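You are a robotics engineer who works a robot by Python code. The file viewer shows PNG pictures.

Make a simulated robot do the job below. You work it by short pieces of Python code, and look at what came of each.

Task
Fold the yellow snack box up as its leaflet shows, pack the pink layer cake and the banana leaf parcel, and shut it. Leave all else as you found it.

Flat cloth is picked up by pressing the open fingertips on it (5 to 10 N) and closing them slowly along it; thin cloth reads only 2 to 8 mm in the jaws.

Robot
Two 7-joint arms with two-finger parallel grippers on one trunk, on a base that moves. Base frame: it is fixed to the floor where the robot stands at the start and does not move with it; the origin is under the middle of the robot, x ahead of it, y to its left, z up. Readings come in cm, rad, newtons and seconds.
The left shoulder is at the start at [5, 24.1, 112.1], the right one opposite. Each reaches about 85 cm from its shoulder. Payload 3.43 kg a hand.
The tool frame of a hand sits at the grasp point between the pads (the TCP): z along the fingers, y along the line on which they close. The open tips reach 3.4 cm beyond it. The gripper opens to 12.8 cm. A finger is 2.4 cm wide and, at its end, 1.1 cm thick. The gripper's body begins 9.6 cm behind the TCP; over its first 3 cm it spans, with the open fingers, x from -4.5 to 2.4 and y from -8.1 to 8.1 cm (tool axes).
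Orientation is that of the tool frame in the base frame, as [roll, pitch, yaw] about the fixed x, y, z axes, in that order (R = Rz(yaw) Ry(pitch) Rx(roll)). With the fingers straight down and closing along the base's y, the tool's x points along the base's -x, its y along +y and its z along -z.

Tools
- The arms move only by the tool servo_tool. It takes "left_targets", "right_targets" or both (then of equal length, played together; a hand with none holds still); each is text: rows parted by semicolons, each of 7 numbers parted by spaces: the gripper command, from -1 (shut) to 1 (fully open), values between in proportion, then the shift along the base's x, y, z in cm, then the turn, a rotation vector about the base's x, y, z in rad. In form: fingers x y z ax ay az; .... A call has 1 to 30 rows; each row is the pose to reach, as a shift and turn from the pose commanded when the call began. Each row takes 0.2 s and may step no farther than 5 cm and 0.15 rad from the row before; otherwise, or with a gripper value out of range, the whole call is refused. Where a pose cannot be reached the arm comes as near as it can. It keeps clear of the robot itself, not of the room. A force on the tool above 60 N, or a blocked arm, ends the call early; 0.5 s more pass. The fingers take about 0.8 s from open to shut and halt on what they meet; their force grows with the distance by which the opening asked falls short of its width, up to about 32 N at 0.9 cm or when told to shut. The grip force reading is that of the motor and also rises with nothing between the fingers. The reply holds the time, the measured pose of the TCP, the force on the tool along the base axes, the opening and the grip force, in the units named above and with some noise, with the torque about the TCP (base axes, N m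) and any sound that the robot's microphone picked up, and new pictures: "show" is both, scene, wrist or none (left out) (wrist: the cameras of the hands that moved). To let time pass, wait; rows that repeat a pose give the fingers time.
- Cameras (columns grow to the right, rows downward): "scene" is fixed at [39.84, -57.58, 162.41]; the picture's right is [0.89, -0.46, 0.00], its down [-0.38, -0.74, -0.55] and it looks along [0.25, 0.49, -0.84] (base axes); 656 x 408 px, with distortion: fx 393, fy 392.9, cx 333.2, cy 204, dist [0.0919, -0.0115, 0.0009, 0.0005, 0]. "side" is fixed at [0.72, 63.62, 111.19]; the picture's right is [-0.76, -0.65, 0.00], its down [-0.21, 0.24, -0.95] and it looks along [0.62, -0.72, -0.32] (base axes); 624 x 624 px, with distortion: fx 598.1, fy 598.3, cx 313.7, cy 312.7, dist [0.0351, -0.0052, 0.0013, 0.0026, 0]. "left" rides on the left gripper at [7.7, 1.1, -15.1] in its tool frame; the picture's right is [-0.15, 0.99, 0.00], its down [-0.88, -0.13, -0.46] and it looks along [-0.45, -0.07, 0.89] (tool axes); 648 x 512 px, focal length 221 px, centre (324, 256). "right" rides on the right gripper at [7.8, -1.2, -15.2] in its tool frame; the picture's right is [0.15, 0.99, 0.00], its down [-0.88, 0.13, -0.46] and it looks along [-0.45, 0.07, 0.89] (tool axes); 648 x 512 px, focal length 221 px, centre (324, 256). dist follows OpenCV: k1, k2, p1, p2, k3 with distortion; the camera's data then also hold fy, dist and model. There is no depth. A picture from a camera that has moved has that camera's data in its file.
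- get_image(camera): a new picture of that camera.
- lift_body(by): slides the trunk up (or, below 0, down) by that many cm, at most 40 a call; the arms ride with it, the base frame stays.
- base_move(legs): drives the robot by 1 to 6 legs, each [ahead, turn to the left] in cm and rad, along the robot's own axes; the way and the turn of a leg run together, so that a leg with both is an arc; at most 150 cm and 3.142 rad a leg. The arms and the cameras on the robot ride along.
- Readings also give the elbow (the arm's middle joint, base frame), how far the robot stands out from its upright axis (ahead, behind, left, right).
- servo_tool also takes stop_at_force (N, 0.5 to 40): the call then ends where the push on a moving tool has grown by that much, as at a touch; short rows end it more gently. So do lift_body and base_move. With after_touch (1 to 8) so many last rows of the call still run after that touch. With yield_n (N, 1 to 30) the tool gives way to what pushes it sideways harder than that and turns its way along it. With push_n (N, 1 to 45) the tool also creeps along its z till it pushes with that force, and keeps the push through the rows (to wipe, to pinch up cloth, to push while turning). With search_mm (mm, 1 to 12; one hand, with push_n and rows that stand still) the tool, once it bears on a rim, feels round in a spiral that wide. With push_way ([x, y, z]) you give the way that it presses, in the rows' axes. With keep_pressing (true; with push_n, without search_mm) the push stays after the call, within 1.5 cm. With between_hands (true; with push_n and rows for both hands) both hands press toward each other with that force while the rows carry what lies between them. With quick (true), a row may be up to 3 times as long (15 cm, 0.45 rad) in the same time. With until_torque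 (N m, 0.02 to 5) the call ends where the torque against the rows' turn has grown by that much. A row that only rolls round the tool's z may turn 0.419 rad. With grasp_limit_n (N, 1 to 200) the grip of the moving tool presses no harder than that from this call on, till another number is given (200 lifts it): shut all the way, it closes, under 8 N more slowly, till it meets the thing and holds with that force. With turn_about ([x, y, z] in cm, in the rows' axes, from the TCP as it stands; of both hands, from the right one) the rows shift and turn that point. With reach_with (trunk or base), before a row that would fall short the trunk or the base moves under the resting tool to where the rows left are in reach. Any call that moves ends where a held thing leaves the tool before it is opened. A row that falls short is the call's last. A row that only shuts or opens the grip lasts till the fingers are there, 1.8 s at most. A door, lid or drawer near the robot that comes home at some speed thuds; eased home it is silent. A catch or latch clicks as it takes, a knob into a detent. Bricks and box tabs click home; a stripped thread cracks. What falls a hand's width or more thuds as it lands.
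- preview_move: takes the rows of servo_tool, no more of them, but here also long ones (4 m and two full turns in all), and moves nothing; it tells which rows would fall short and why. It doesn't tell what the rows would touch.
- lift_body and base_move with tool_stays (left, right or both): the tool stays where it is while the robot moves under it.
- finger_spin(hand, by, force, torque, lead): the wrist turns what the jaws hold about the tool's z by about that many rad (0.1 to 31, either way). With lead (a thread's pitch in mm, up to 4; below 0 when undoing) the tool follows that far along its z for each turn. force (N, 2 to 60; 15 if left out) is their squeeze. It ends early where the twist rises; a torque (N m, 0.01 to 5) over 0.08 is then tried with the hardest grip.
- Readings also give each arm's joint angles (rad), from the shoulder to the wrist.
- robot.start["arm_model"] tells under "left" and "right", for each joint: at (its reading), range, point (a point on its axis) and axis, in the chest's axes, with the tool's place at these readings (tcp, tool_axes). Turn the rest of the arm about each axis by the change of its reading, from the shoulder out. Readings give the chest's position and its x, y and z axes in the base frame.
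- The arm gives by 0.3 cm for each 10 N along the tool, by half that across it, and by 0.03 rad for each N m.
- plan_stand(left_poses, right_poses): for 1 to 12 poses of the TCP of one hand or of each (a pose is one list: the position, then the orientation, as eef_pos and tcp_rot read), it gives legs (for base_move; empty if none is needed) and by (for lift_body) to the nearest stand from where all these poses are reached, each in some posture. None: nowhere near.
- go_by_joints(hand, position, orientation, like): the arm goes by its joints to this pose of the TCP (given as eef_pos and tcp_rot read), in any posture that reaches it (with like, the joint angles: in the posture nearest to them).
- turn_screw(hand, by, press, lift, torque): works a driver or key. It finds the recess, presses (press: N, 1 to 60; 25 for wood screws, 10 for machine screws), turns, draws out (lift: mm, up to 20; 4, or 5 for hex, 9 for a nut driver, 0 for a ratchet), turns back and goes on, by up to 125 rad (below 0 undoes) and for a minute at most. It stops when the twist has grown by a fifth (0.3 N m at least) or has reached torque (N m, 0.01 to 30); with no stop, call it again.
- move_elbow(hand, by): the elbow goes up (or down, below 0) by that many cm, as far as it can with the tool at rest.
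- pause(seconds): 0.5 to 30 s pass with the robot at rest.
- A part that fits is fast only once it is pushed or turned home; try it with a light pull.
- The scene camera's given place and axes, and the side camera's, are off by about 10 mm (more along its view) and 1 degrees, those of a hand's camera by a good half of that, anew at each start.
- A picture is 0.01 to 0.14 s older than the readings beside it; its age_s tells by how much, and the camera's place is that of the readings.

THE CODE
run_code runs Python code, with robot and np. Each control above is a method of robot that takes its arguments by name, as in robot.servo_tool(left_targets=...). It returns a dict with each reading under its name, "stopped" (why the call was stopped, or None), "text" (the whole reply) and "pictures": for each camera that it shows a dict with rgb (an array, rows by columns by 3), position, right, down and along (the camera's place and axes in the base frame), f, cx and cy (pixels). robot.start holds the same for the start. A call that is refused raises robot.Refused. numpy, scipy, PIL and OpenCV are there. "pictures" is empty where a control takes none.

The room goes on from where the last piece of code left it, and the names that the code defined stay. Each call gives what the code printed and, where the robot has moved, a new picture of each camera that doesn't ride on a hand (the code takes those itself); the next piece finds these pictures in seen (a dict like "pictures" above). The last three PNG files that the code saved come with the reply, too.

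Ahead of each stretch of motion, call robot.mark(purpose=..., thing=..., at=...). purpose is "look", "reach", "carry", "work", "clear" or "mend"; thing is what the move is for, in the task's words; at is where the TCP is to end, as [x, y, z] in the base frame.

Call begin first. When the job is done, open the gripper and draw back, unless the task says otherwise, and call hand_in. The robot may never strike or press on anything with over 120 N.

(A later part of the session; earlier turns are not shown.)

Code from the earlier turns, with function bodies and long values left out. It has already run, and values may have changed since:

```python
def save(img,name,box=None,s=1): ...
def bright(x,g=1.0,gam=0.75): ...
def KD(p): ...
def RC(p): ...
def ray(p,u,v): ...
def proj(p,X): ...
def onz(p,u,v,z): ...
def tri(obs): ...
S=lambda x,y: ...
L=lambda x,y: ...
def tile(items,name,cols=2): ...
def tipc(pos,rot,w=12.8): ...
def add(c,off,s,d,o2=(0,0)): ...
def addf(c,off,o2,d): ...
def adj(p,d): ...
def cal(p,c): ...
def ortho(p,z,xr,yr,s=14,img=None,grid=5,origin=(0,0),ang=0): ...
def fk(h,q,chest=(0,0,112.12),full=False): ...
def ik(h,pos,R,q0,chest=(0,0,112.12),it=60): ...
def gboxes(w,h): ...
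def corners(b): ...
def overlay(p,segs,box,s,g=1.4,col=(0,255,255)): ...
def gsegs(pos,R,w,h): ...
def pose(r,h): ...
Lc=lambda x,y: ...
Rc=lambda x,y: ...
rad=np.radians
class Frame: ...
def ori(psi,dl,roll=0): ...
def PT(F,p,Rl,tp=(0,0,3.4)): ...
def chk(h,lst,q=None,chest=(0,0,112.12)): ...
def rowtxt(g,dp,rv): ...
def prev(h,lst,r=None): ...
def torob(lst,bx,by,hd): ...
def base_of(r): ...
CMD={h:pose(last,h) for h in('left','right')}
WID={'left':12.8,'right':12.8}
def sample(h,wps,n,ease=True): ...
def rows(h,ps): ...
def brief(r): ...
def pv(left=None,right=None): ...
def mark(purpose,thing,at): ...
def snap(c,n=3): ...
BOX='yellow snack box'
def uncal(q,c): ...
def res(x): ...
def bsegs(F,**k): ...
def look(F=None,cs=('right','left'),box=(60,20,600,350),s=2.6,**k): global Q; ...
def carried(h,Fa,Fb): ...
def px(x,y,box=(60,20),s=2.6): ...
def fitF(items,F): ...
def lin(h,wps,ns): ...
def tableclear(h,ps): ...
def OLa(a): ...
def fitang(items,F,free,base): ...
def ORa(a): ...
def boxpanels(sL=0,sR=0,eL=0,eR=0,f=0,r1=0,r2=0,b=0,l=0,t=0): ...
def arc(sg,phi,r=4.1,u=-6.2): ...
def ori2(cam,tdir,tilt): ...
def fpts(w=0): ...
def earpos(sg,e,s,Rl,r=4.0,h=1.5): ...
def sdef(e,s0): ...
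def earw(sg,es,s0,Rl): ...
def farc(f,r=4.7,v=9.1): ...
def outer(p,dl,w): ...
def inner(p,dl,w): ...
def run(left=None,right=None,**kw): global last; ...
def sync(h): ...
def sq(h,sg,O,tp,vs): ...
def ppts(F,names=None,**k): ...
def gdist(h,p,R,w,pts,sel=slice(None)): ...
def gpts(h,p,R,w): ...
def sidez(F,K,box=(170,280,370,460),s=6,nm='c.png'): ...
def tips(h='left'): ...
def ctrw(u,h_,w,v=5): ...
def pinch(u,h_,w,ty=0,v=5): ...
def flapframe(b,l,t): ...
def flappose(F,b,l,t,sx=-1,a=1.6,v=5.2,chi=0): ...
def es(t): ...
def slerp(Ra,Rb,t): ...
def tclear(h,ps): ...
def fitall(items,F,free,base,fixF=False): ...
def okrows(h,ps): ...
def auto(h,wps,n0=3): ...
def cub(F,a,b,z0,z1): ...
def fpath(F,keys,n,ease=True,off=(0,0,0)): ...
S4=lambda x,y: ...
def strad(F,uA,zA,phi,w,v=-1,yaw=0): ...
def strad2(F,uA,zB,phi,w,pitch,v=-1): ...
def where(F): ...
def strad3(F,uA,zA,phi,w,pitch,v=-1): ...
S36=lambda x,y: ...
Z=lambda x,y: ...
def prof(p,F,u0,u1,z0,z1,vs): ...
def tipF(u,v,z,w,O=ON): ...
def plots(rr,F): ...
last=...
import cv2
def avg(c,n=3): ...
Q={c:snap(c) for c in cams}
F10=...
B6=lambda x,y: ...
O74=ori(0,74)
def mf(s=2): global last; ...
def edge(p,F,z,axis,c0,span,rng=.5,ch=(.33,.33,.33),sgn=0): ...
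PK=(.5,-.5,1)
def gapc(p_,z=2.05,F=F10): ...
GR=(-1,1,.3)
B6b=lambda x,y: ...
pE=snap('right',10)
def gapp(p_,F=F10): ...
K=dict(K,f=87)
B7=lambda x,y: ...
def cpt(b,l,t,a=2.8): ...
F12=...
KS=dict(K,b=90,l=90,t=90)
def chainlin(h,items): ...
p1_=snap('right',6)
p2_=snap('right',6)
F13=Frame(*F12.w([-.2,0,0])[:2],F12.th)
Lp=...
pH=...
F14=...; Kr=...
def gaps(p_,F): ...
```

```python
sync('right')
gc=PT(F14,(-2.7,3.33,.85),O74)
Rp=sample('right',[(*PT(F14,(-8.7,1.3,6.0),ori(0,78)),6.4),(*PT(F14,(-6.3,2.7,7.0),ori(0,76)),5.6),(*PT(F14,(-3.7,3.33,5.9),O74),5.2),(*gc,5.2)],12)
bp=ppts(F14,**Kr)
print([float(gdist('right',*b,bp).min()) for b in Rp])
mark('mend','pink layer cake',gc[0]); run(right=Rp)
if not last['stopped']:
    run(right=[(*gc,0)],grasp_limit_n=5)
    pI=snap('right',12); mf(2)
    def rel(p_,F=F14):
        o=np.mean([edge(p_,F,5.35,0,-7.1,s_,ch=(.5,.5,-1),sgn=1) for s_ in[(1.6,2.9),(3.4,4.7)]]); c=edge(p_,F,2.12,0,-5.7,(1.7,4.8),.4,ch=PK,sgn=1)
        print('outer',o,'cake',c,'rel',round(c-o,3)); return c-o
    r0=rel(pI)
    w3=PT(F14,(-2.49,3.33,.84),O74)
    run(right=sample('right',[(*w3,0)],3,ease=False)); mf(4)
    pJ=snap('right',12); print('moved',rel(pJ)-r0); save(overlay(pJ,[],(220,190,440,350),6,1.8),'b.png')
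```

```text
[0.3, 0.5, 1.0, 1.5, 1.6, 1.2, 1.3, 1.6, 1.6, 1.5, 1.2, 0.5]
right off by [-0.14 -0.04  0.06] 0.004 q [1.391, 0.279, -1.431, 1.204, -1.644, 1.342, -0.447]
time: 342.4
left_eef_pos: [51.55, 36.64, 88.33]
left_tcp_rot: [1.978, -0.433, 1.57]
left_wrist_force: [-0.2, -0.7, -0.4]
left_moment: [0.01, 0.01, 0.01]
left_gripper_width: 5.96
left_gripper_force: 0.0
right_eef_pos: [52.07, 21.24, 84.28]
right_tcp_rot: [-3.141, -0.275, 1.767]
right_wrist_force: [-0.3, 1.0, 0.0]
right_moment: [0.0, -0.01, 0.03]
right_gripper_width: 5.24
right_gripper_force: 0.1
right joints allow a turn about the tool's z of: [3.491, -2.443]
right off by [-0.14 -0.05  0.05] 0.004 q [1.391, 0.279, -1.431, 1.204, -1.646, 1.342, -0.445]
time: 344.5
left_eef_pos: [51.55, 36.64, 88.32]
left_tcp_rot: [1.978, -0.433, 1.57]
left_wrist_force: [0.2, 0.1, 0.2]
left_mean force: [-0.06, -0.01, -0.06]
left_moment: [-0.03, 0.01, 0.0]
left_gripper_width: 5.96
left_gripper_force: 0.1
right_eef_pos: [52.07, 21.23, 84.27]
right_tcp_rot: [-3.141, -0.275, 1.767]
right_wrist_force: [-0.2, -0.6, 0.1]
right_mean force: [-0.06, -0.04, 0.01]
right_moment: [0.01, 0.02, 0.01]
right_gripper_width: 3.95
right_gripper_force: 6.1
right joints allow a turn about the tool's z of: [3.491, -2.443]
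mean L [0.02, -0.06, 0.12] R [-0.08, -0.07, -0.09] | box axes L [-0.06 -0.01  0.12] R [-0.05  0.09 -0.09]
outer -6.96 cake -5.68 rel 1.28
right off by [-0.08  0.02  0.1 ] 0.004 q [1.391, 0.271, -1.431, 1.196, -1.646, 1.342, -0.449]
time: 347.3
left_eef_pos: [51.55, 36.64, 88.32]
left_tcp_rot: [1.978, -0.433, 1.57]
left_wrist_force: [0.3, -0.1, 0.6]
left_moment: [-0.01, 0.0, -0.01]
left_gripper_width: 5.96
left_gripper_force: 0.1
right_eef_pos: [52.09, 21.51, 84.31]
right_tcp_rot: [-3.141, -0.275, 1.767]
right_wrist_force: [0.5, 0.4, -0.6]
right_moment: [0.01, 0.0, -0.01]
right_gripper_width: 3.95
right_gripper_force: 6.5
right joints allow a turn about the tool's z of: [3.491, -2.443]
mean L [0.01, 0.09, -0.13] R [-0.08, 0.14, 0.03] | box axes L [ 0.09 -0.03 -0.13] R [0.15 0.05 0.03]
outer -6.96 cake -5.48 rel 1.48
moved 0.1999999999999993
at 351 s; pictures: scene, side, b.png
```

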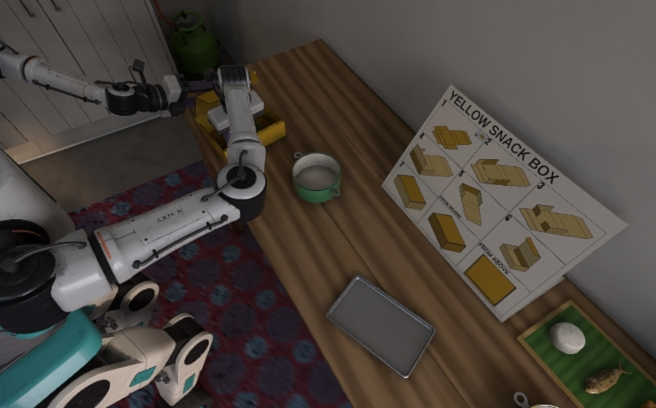

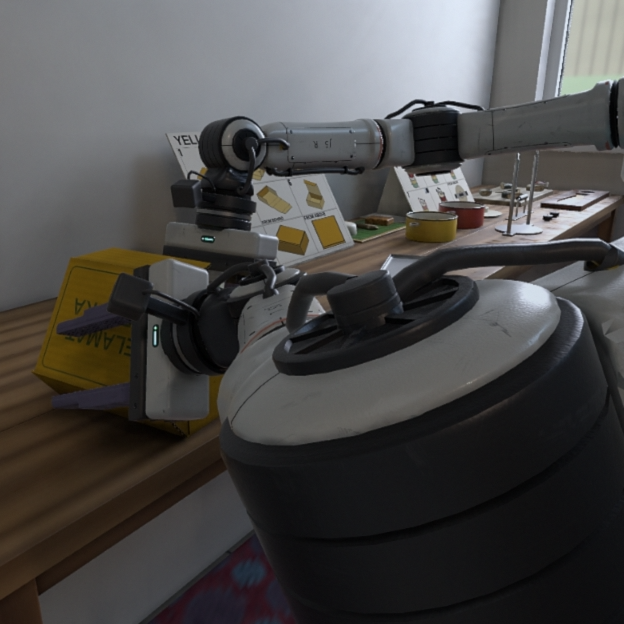

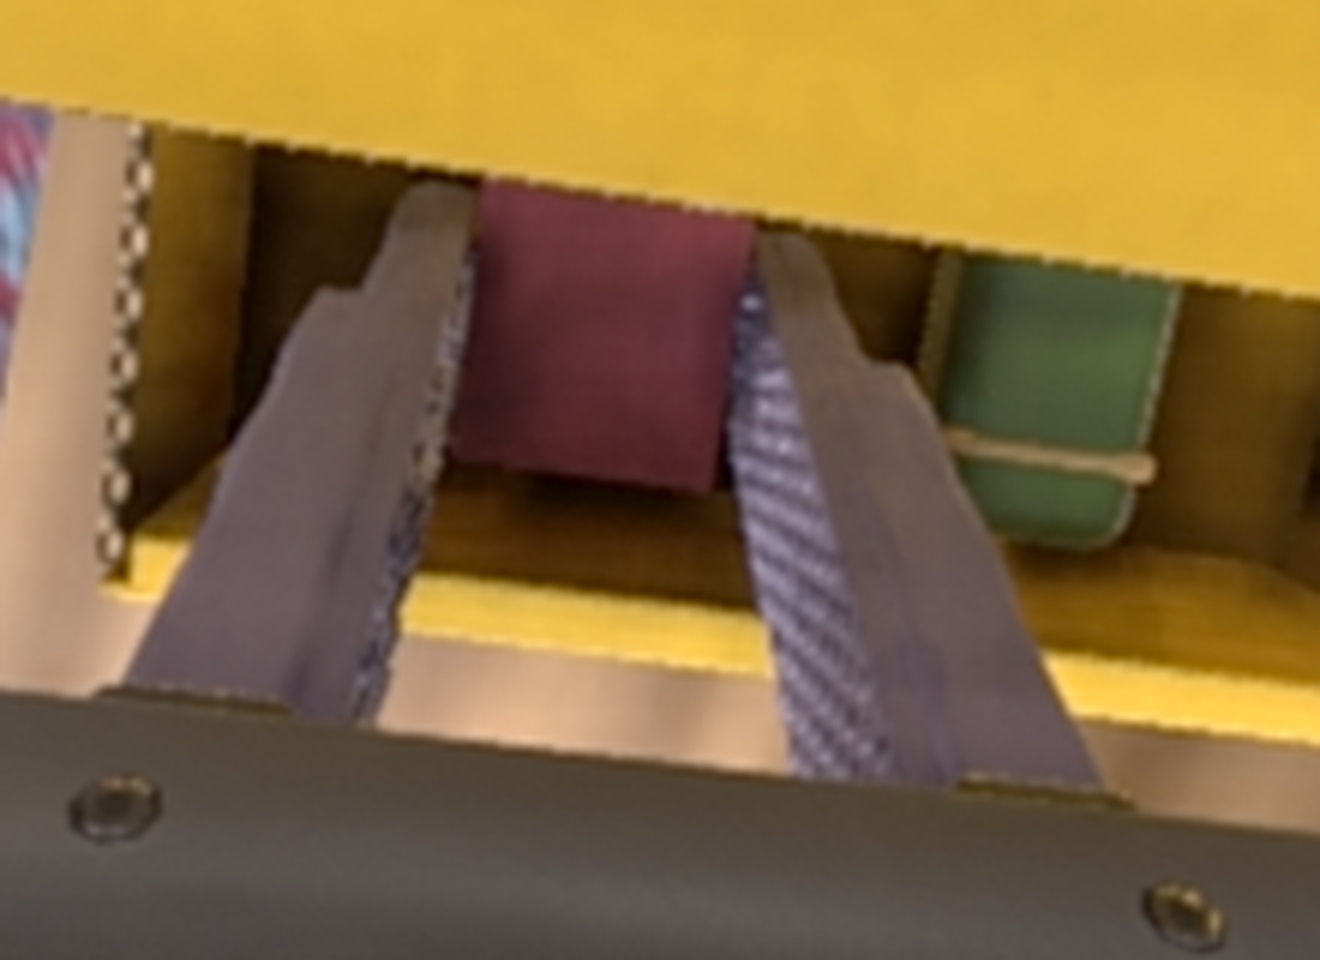

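```python
vp=-3.49
gp=PT(F14,(-2.3,vp,.85),O74)
Rp=[(*w3,5.1)]*3
keep=WID['right']; WID['right']=5.1
Rp+=sample('right',[(*PT(F14,(-2.5,3.33,3.1),O74),5.1),(*PT(F14,(-2.4,0,3.9),O74),4.8),(*PT(F14,(-2.3,vp,3.1),O74),4.6),(*gp,4.6)],11); WID['right']=keep
mark('mend','banana leaf parcel',gp[0]); run(right=Rp)
def relp(p_,F=F14):
    o=np.mean([edge(p_,F,5.35,0,-7.1,s_,ch=(.5,.5,-1),sgn=1) for s_ in[(-4.8,-3.8),(-3.2,-2.3)]]); c=edge(p_,F,1.7,0,-5.65,(-4.2,-2.8),.4,ch=GR,sgn=1)
    o2=edge(p_,F,5.35,0,-7.1,(2.5,5),ch=(.5,.5,-1),sgn=1); c2=edge(p_,F,2.12,0,-5.6,(2,4.8),.4,ch=PK,sgn=1)
    print('outer',o,'parcel',c,'rel',round(c-o,3),'| cake rel',round(c2-o2,3)); return c-o
if not last['stopped']:
    run(right=[(*gp,0)],grasp_limit_n=5)
    pK=snap('right',12); r0=relp(pK)
    w4=PT(F14,(-2.08,vp,.74),O74)
    run(right=[(*PT(F14,(-2.3,vp,.74),O74),0),(*PT(F14,(-2.23,vp,.74),O74),0),(*PT(F14,(-2.15,vp,.74),O74),0),(*w4,0)]); mf(3)
    pL=snap('right',12); print('moved',relp(pL)-r0); save(overlay(pL,[],(190,190,410,350),6,1.8),'b.png')
```

```text
right off by [-0.07  0.01  0.01] 0.004 q [1.426, 0.082, -1.401, 0.696, -1.593, 1.36, -0.763]
time: 355.0
left_eef_pos: [51.55, 36.64, 88.33]
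left_tcp_rot: [1.978, -0.433, 1.57]
left_wrist_force: [-0.5, -0.2, 0.9]
left_moment: [0.05, 0.02, -0.03]
left_gripper_width: 5.96
left_gripper_force: 0.0
right_eef_pos: [58.75, 23.01, 84.23]
right_tcp_rot: [-3.141, -0.275, 1.767]
right_wrist_force: [0.2, -0.4, 0.1]
right_moment: [0.03, 0.07, 0.0]
right_gripper_width: 4.78
right_gripper_force: 0.1
right joints allow a turn about the tool's z of: [3.665, -2.094]
right off by [-0.06 -0.   -0.01] 0.007 q [1.426, 0.084, -1.401, 0.696, -1.593, 1.358, -0.763]
time: 356.6
left_eef_pos: [51.55, 36.64, 88.32]
left_tcp_rot: [1.978, -0.433, 1.57]
left_wrist_force: [0.1, 1.0, -1.3]
left_mean force: [-0.04, 0.38, -0.26]
left_moment: [-0.01, 0.0, -0.01]
left_gripper_width: 5.96
left_gripper_force: 0.0
right_eef_pos: [58.76, 23.0, 84.21]
right_tcp_rot: [-3.141, -0.272, 1.766]
right_wrist_force: [-0.3, 0.7, 0.5]
right_mean force: [0.06, -0.05, 0.0]
right_moment: [0.0, -0.01, 0.03]
right_gripper_width: 3.37
right_gripper_force: 6.6
right joints allow a turn about the tool's z of: [3.665, -2.094]
outer -7.109999999999999 parcel -5.53 rel 1.58 | cake rel 1.48
right off by [ 0.09 -0.23  0.06] 0.004 q [1.426, 0.079, -1.401, 0.688, -1.593, 1.358, -0.768]
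time: 357.5
left_eef_pos: [51.53, 36.58, 88.37]
left_tcp_rot: [1.978, -0.433, 1.57]
left_wrist_force: [-0.5, 0.1, -0.2]
left_moment: [-0.02, 0.01, 0.0]
left_gripper_width: 5.96
left_gripper_force: 0.2
right_eef_pos: [58.87, 22.99, 84.17]
right_tcp_rot: [-3.141, -0.275, 1.766]
right_wrist_force: [-0.3, -1.2, 3.1]
right_moment: [-0.01, -0.04, -0.04]
right_gripper_width: 3.37
right_gripper_force: 6.7
right joints allow a turn about the tool's z of: [3.665, -2.094]
mean L [0.04, -0.01, 0.17] R [-0.02, -0.34, 2.38] | box axes L [-0.02 -0.04  0.17] R [-0.33  0.08  2.38]
outer -6.95 parcel -5.53 rel 1.42 | cake rel 1.48
moved -0.15999999999999925
at 361 s; pictures: scene, side, b.png
```

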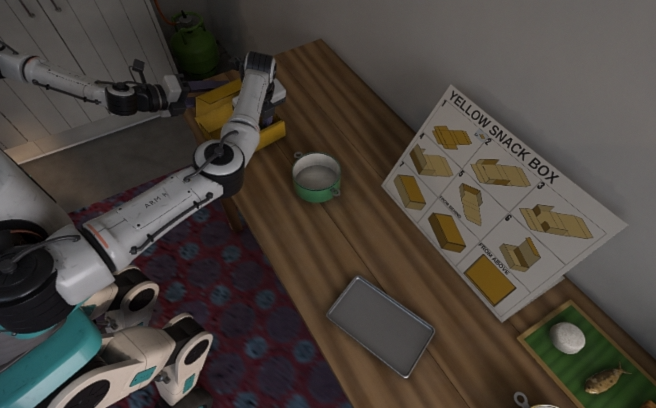

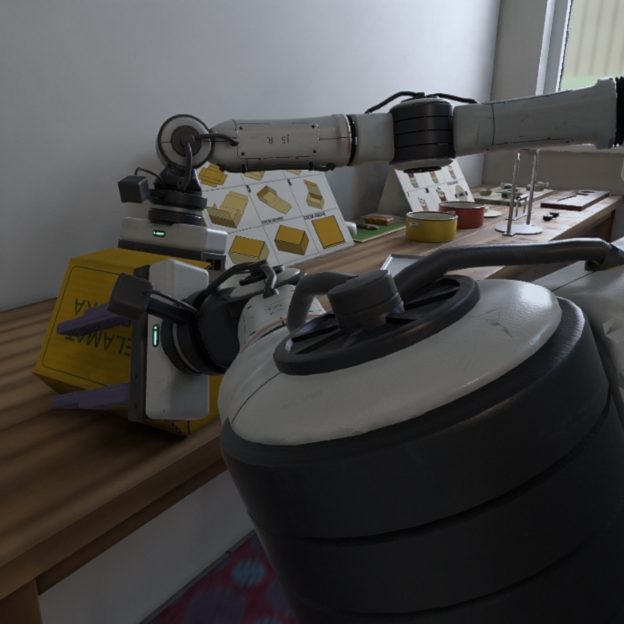

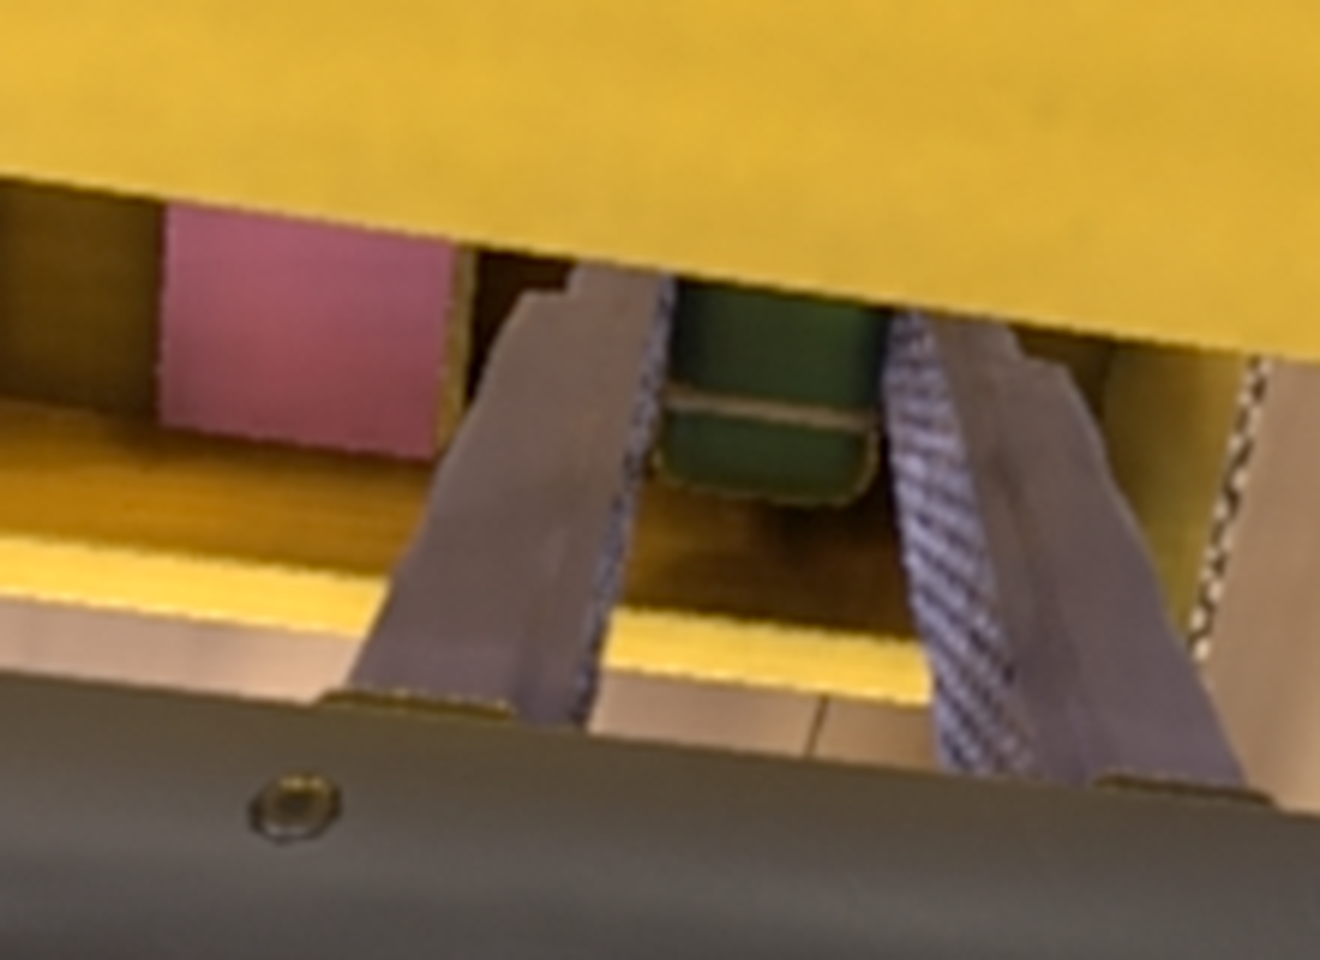

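```python
def rel2(p_,F):
    ri=edge(p_,F,5.42,0,-6.25,(-4.6,-2.3),sgn=-1); ri2=edge(p_,F,5.42,0,-6.25,(2,5),sgn=-1)
    c=edge(p_,F,1.7,0,-5.65,(-4.2,-2.8),.4,ch=GR,sgn=1); band=(edge(p_,F,2.35,0,-4.2,(-4.6,-2.3),.6,sgn=1)+edge(p_,F,2.35,0,-4.2,(-4.6,-2.3),.6,sgn=-1))/2
    c2=edge(p_,F,2.12,0,-5.65,(2,4.8),.4,ch=PK,sgn=1)
    print('rim',ri,ri2,'parcel-rim',round(c-ri,2),'band-rim',round(band-ri,3),'cake-rim',round(c2-ri2,2),'cam',F.l(p_['position']))
rel2(pE,F10); rel2(pK,F14); rel2(pL,F14)
```

```text
rim -6.34 -6.33 parcel-rim 0.52 band-rim 2.05 cake-rim 0.55 cam [-0.33  -2.556 21.35 ]
rim -6.28 -6.29 parcel-rim 0.75 band-rim 1.96 cake-rim 0.7 cam [-0.316 -2.427 21.273]
rim -6.13 -6.11 parcel-rim 0.6 band-rim 2.12 cake-rim 0.7 cam [-0.056 -2.396 21.312]
at 361 s; pictures: none, as the robot has not moved
```

```python
s1=snap('side',8); s0=Q['side']
def shift(a,b,box):
    x0,y0,x1,y1=box; A_=a['rgb'][y0:y1,x0:x1]@np.array([.5,.5,-1]); B_=b['rgb'][y0:y1,x0:x1]@np.array([.5,.5,-1])
    M_=np.eye(2,3,dtype=np.float32); cc,M_=cv2.findTransformECC(A_.astype(np.float32),B_.astype(np.float32),M_,cv2.MOTION_TRANSLATION); return M_[:,2].round(2)
print('lid',shift(s0,s1,(55,240,130,290)),'hinge',shift(s0,s1,(25,350,60,390)),'px per cm u',np.diff(proj(s1,F14.w(np.array([[10,-9,4],[11,-9,4.]]))),axis=0))
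print(F14.l(pose(last,'right')[0]),F14.l(CMD['right'][0]))
save(np.concatenate([overlay(p_,[],(280,240,360,315),6,2.6) for p_ in(pE,pK,pL)],1),'b.png')
```

```text
lid [-0.47 -0.15] hinge [-0.01  0.16] px per cm u [[-8.362  3.516]]
[-3.102 -3.298  4.15 ] [-3.017 -3.49   4.008]
at 361 s; pictures: b.png
```

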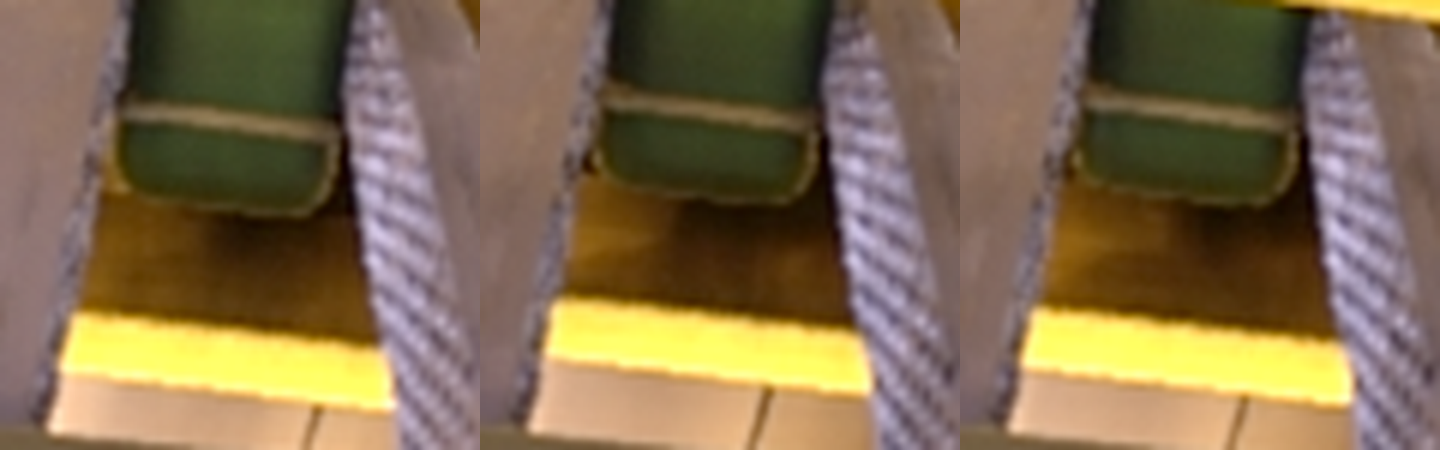

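```python
F15=Frame(*F14.o[:2],F14.th-rad(.33))
sync('left'); pl,Rl_=CMD['left']; OLh=F15.R.T@Rl_
print(F15.l(pl+3.4*Rl_[:,2]))
hk=lambda u,v,z,w=0:(*PT(F15,(u,v,z),OLh),w)
Lh=lin('left',[[hk(11,5,8.8,2),hk(10,10.2,9.8),hk(5,10.4,10),hk(3.9,8.8,10),hk(4.0,6.4,10)],[hk(9.9,6.3,10.3)]],[13,7])
bp=ppts(F15,**Kr)
print([float(gdist('left',*a,bp).min()) for a in Lh[:14]],okrows('left',Lh)); pv(Lh)
Kw=dict(K,b=38,l=47,t=53.6); bw=ppts(F15,**Kw); print(boxpanels(**Kw)['flap'][[0,2]],boxpanels(**Kw)['lid'][0])
TH=24.4; ax=np.array([np.cos(rad(TH)),np.sin(rad(TH)),0])
pfin=np.array([2.55,-3,.85])-.45*ax
print(pfin,gdist('right',*PT(F15,pfin,ori(TH,74)),4.4,bw),gdist('right',*PT(F15,pfin,ori(TH,74)),4.4,gpts('left',*Lh[-1])))
pv(right=[(*PT(F15,pfin,ori(TH,74)),0)])
for psi,w,pos in[(-45,5.1,(-.5,3,.85)),(45,7.1,(-.5,3,.85)),(45,5.1,(-.5,3,.85)),(-45,7.1,(-.5,3,.85)),(-90,5.1,(-1.3,3,.85)),(90,5.1,(-1.3,3,.85)),(0,7.1,(-1.3,3,.85)),(0,7.1,(-3.3,-1.8,.85))]:
    a=PT(F15,pos,ori(psi,74)); print(psi,w,gdist('right',*a,w,bw),gdist('right',*a,w,gpts('left',*Lh[-1])).min()); pv(right=[(*a,w)])
```

```text
[11.465 -2.088  7.048]
[1.4, 1.6, 1.7, 1.8, 1.9, 1.9, 2.1, 1.7, 1.4, 1.3, 1.2, 1.1, 0.7, 0.1] True
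preview: every row is in reach
[[12.162 -8.1   15.976]
 [ 8.787  7.03  18.952]] [11.055 -8.67   3.325]
[ 2.14  -3.186  0.85 ] [0.5 4.4 0.6 1.4 6.8 5.8 2.3 6.9] [11.2 10.7 13.6 13.3 11.3 12.4 10.8 16.1]
preview: right hand would fall short: row 1 (row 1: joint 4 at its end (1 is at the shoulder); short by 2.0 cm and 0.192 rad; no clear posture reaches the last pose from here; it does with the base 10.0 cm ahead and 0.0 to the left; it does with the tool turned by [0.506, -0.07, -0.105] rad about the base axes; with reach_with the robot looks for a place from which the rows are in reach)
-45 5.1 [0.6 1.4 0.6 1.1 6.3 5.6 3.7 7.6] 3.9
preview: every row is in reach
45 7.1 [0.6 0.4 0.5 4.8 5.5 5.3 5.2 7.6] 8.1
preview: every row is in reach
45 5.1 [0.5 1.  0.7 4.8 5.5 5.3 5.2 7.6] 8.1
preview: every row is in reach
-45 7.1 [0.7 0.7 0.6 0.4 6.3 5.6 3.7 7.6] 3.9
preview: every row is in reach
-90 5.1 [0.5 3.5 0.5 0.8 2.9 3.1 6.7 5.8] 1.2
preview: every row is in reach
90 5.1 [0.7 0.8 0.7 4.8 2.9 3.1 8.9 5.2] 5.7
preview: right hand would fall short: row 1 (row 1: the arm is stretched; short by 2.9 cm and 0.838 rad; no clear posture reaches the last pose from here; it does with the base 10.0 cm ahead and 0.0 to the left; it does with the tool turned by [0.419, -0.297, -0.105] rad about the base axes; with reach_with the robot looks for a place from which the rows are in reach)
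0 7.1 [ 0.5  0.9  0.5  2.4  7.2 10.2  5.4 11.8] 8.5
preview: every row is in reach
0 7.1 [ 0.6  0.4  0.6  0.4  7.7 10.7  7.4 13.7] 12.6
preview: every row is in reach
at 361 s; pictures: scene, side
```

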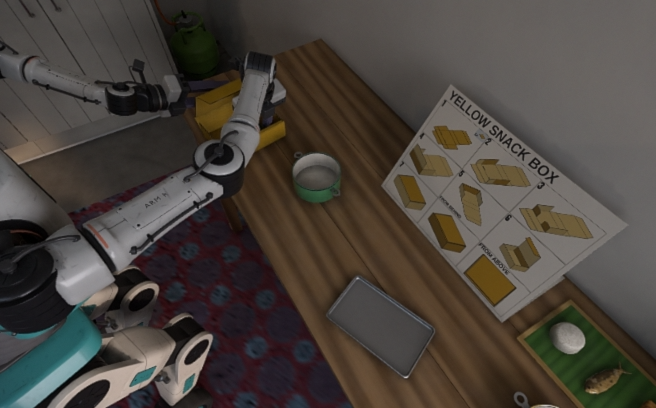

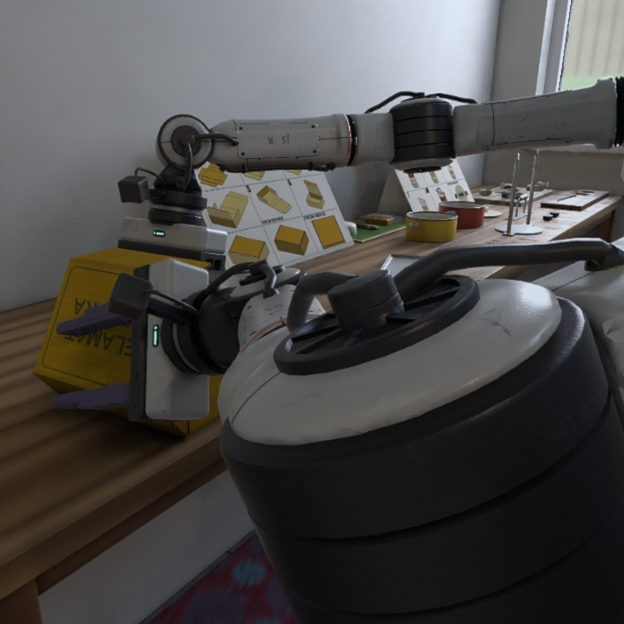

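```python
def rect(c,a,b,ang):
    R2_=np.array([[np.cos(rad(ang)),-np.sin(rad(ang))],[np.sin(rad(ang)),np.cos(rad(ang))]]); return np.array(c)+np.array([[-a,-b],[a,-b],[a,b],[-a,b]])@R2_.T
def sep(P1,P2):
    best=-9
    for P_,Q_ in((P1,P2),(P2,P1)):
        for i in range(4):
            e_=P_[(i+1)%4]-P_[i]; n_=np.array([e_[1],-e_[0]])/np.linalg.norm(e_); best=max(best,((Q_-P_[i])@n_).min())
    return round(float(best),2)
def fing(c,psi,w):
    n_=np.array([-np.sin(rad(psi)),np.cos(rad(psi))]); a_=np.array([np.cos(rad(psi)),np.sin(rad(psi))])
    return [rect(np.array(c)+s*n_*(w/2+.58)-.2*a_,1.4,.58,psi) for s in(1,-1)]
cake0=rect((-2.55,3.35),3,2,0)
bwall=ppts(F15,['sL','sR','inner','rim'],**Kw)
for th_,vc in[(-24.4,-3.6),(-24.4,-3.0),(-24.4,-2.4),(24.4,-1.7),(24.4,-.7)]:
    ax=np.array([np.cos(rad(th_)),np.sin(rad(th_)),0]); pf=np.array([2.55,vc,.85])-.45*ax
    print(th_,vc,'cake clear',sep(rect((2.55,vc),3.75,1.7,th_),cake0),[sep(f_,cake0) for f_ in fing(pf[:2],th_,4.4)],end=' '); 
    print(robot.preview_move(right_targets=rows('right',[(*PT(F15,pf,ori(th_,74)),0)]))['text'][:130])
par=rect((2.55,-3),3.75,1.7,-24.4)
for c_,ps_ in[((-.6,3.2),45),((-.8,3.4),45),((-.4,3.4),40),((-.3,3.6),35)]:
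    print(c_,ps_,sep(rect(c_,3,2,ps_),par),[sep(f_,par) for f_ in fing(c_,ps_,5)],[sep(f_,par) for f_ in fing(c_,ps_-90,7)],gdist('right',*PT(F15,(*c_,.85),ori(ps_-90,74)),7,bwall).min(),robot.preview_move(right_targets=rows('right',[(*PT(F15,(*c_,.85),ori(ps_,74)),0)]))['text'][:60])
```

```text
-24.4 -3.6 cake clear 1.85 [1.91, 6.11] every row is in reach
-24.4 -3.0 cake clear 1.25 [1.66, 5.51] every row is in reach
-24.4 -2.4 cake clear 0.65 [1.41, 4.91] every row is in reach
24.4 -1.7 cake clear 1.95 [0.29, 5.85] right hand would fall short: row 1 (row 1: the arm is stretched; short by 1.3 cm and 0.122 rad; no clear posture reaches the last 
24.4 -0.7 cake clear 1.03 [-0.63, 4.93] right hand would fall short: row 1 (row 1: the arm is stretched; short by 0.4 cm and 0.035 rad; no clear posture reaches the last 
(-0.6, 3.2) 45 0.5 [5.0, -0.14] [5.5, 1.79] 0.2 every row is in reach
(-0.8, 3.4) 45 0.79 [5.29, -0.04] [5.6, 2.05] 0.1 every row is in reach
(-0.4, 3.4) 40 0.68 [5.18, -0.11] [5.55, 2.01] 0.4 every row is in reach
(-0.3, 3.6) 35 0.95 [5.45, -0.11] [5.53, 2.32] 0.5 every row is in reach
at 361 s; pictures: scene, side
```

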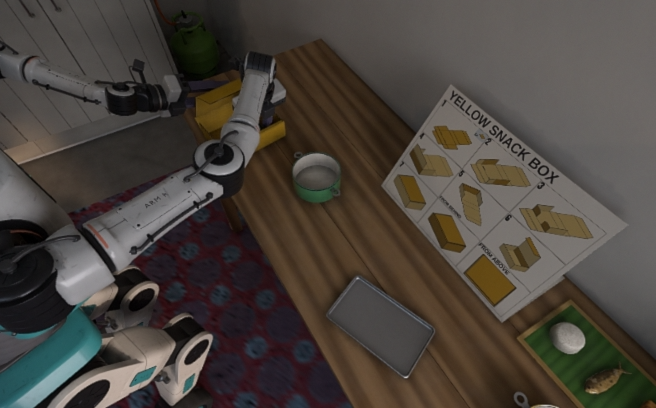

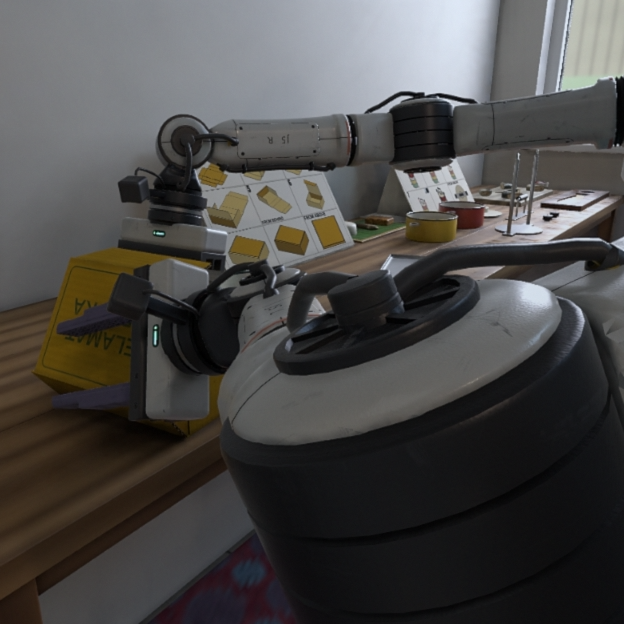

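```python
Lh=lin('left',[[hk(11,5,8.8,2),hk(10,10.2,9.8),hk(5,10.4,10),hk(3.7,8.8,10),hk(3.7,6.4,10)],[hk(9.9,6.3,10.3)]],[13,8])
if okrows('left',Lh) and pv(Lh):
    mark('mend',BOX,Lh[-1][0]); run(Lh)
    look(F15,**Kw); sidez(F15,Kw,(0,180,330,480),3.6)
```

```text
preview: every row is in reach
left off by [-0.27  0.21  0.01] 0.006 q [1.173, 0.888, -1.59, 2.241, -0.044, -1.133, -0.529]
time: 365.1
left_eef_pos: [43.32, 33.68, 91.63]
left_tcp_rot: [1.977, -0.432, 1.576]
left_wrist_force: [0.3, 0.5, -0.6]
left_moment: [-0.01, -0.02, -0.04]
left_gripper_width: 0.0
left_gripper_force: 22.8
right_eef_pos: [58.61, 23.1, 84.25]
right_tcp_rot: [-3.141, -0.275, 1.766]
right_wrist_force: [0.4, -0.5, 2.8]
right_moment: [0.06, -0.03, -0.03]
right_gripper_width: 3.37
right_gripper_force: 6.5
left joints allow a turn about the tool's z of: [3.316, -4.712]
at 365 s; pictures: scene, side, a.png, b.png, c.png
```

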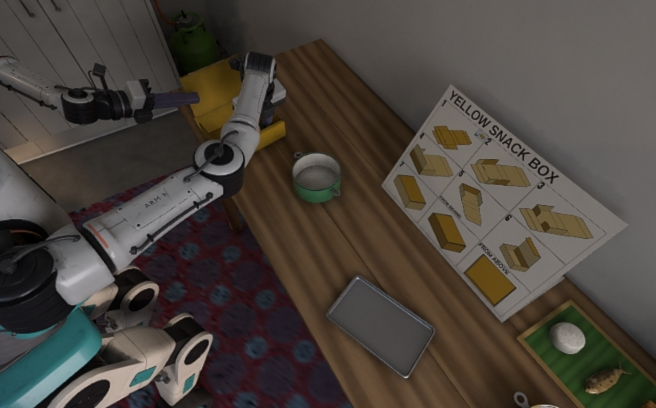

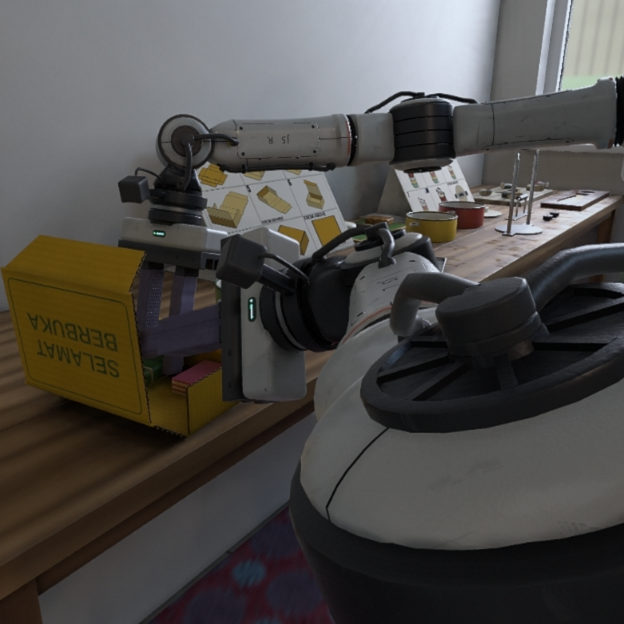

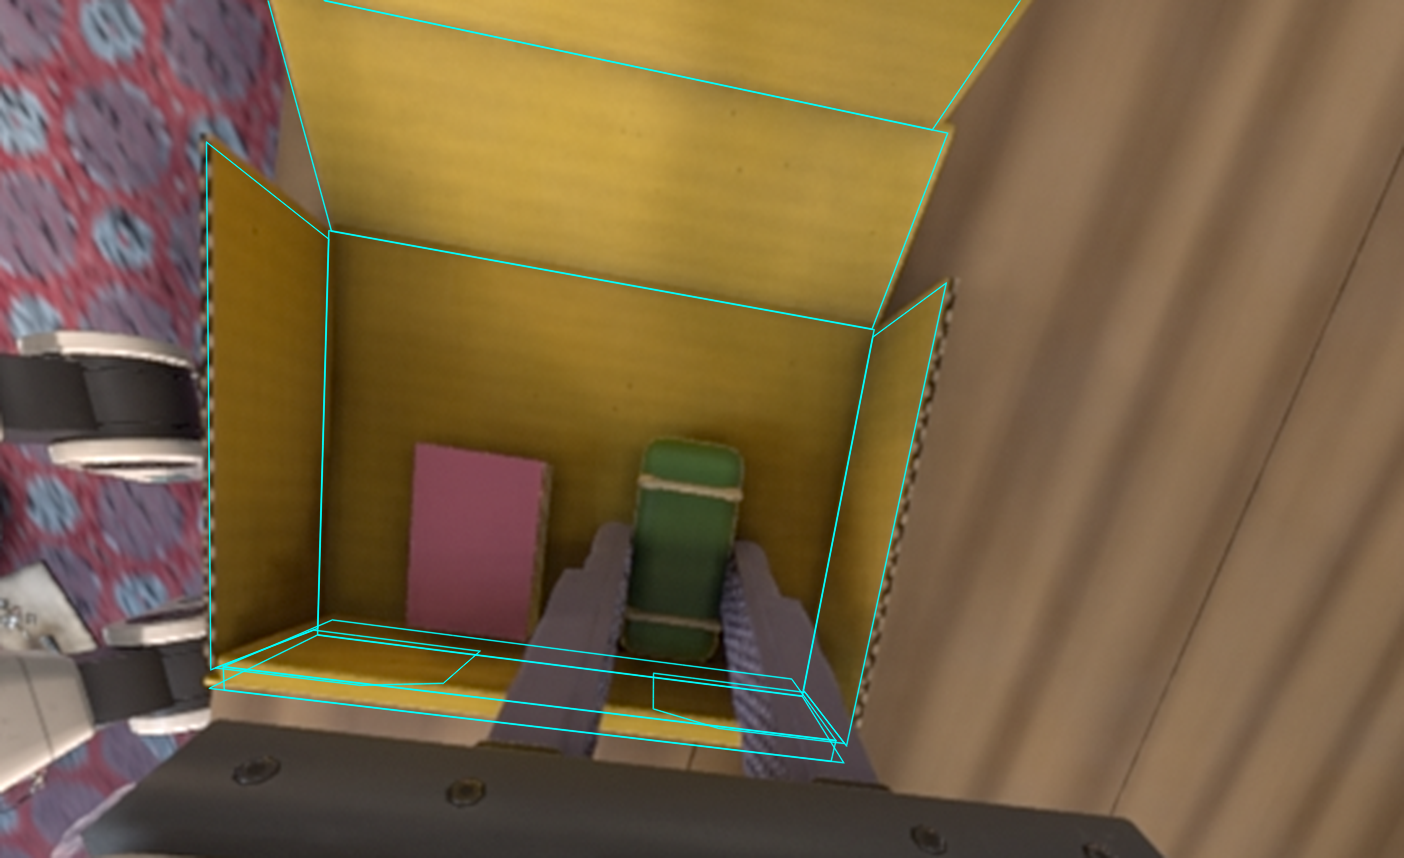

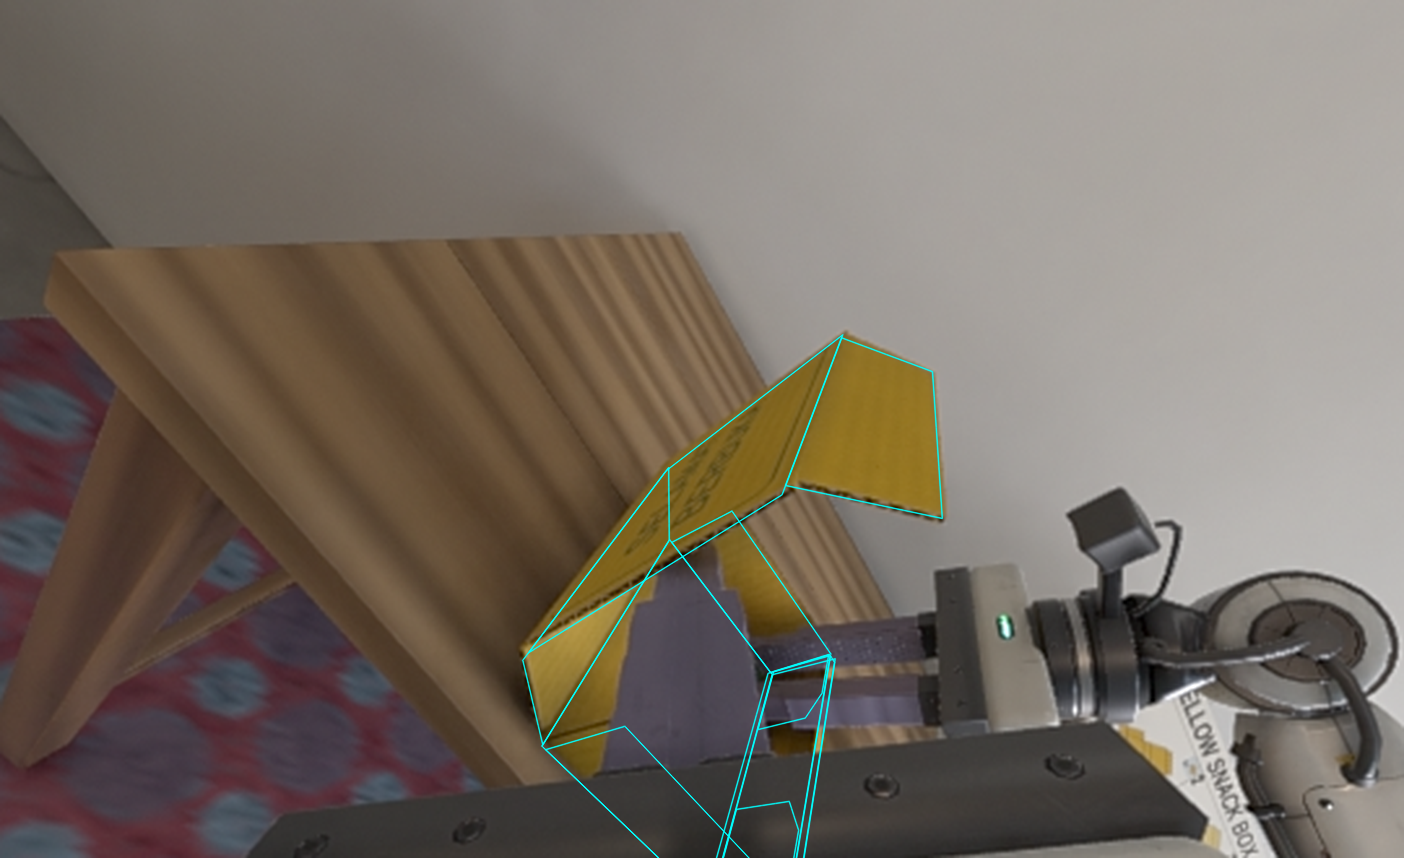

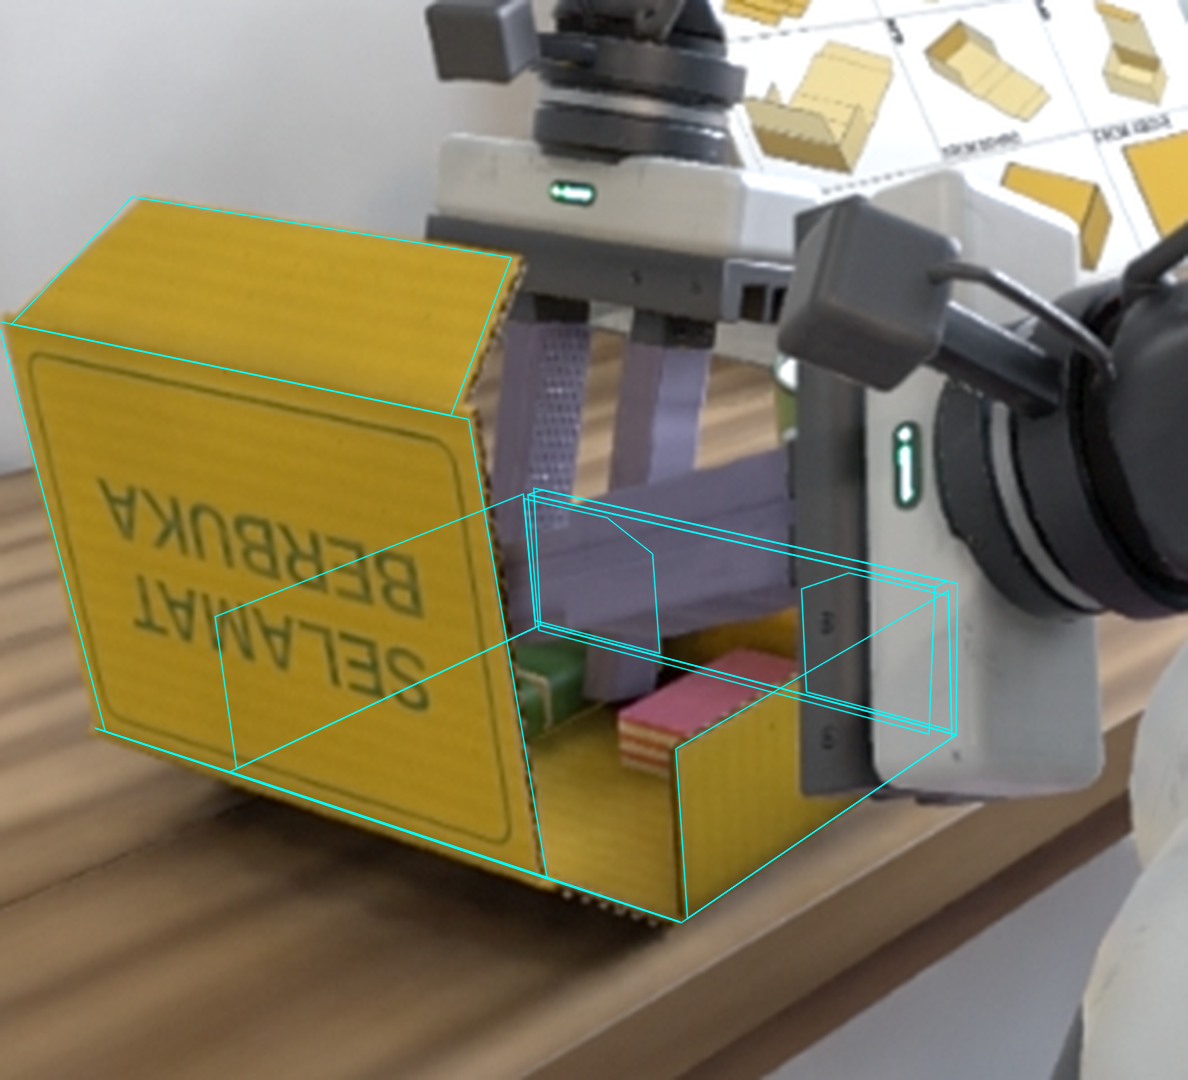

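```python
pM=snap('right',14)
Y=(1,1,0)
print('back crease',[edge(pM,F15,.125,0,6.85,s_,.4,ch=Y,sgn=1) for s_ in[(4,8),(-2,2),(-8,-4)]])
print('foot',[edge(pM,F15,.125,0,-5.9,s_,.3,ch=(1,0,0),sgn=-1) for s_ in[(5.9,8.2)]],'rim in',edge(pM,F15,5.42,0,-6.2,(2,7),sgn=-1),'outer',edge(pM,F15,5.35,0,-7,(2,7),ch=(.5,.5,-1),sgn=1))
print('cake',edge(pM,F15,2.12,0,-5.45,(2,4.8),.4,ch=PK,sgn=1),edge(pM,F15,2.12,0,.5,(2,4.8),ch=PK))
for z in(1.6,1.8,2.0): print('parcel',z,edge(pM,F15,z,0,-5.55,(-4.0,-2.7),.4,ch=GR,sgn=1),edge(pM,F15,z,0,1.9,(-4.0,-2.7),ch=GR,sgn=-1),edge(pM,F15,z,1,-1.65,(.5,1.1),ch=GR,sgn=-1),edge(pM,F15,z,1,-5.05,(.5,1.1),ch=GR,sgn=1))
pr,Rr=pose(last,'right'); print('tip',F15.l(pr+3.4*Rr[:,2]))
save(overlay(pM,[],(280,175,370,290),9,2.0),'a.png'); save(overlay(pM,[],(340,110,440,170),12,1.4),'b.png')
```

```text
back crease [7.01, 7.01, 7.01]
foot [-5.91] rim in -6.13 outer -6.91
cake -5.43 0.53
parcel 1.6 -5.51 1.97 -1.81 -5.25
parcel 1.8 -5.46 1.95 -1.82 -5.22
parcel 2.0 -5.4 1.93 -1.83 -5.19
tip [-2.159 -3.309  0.878]
at 365 s; pictures: a.png, b.png
```

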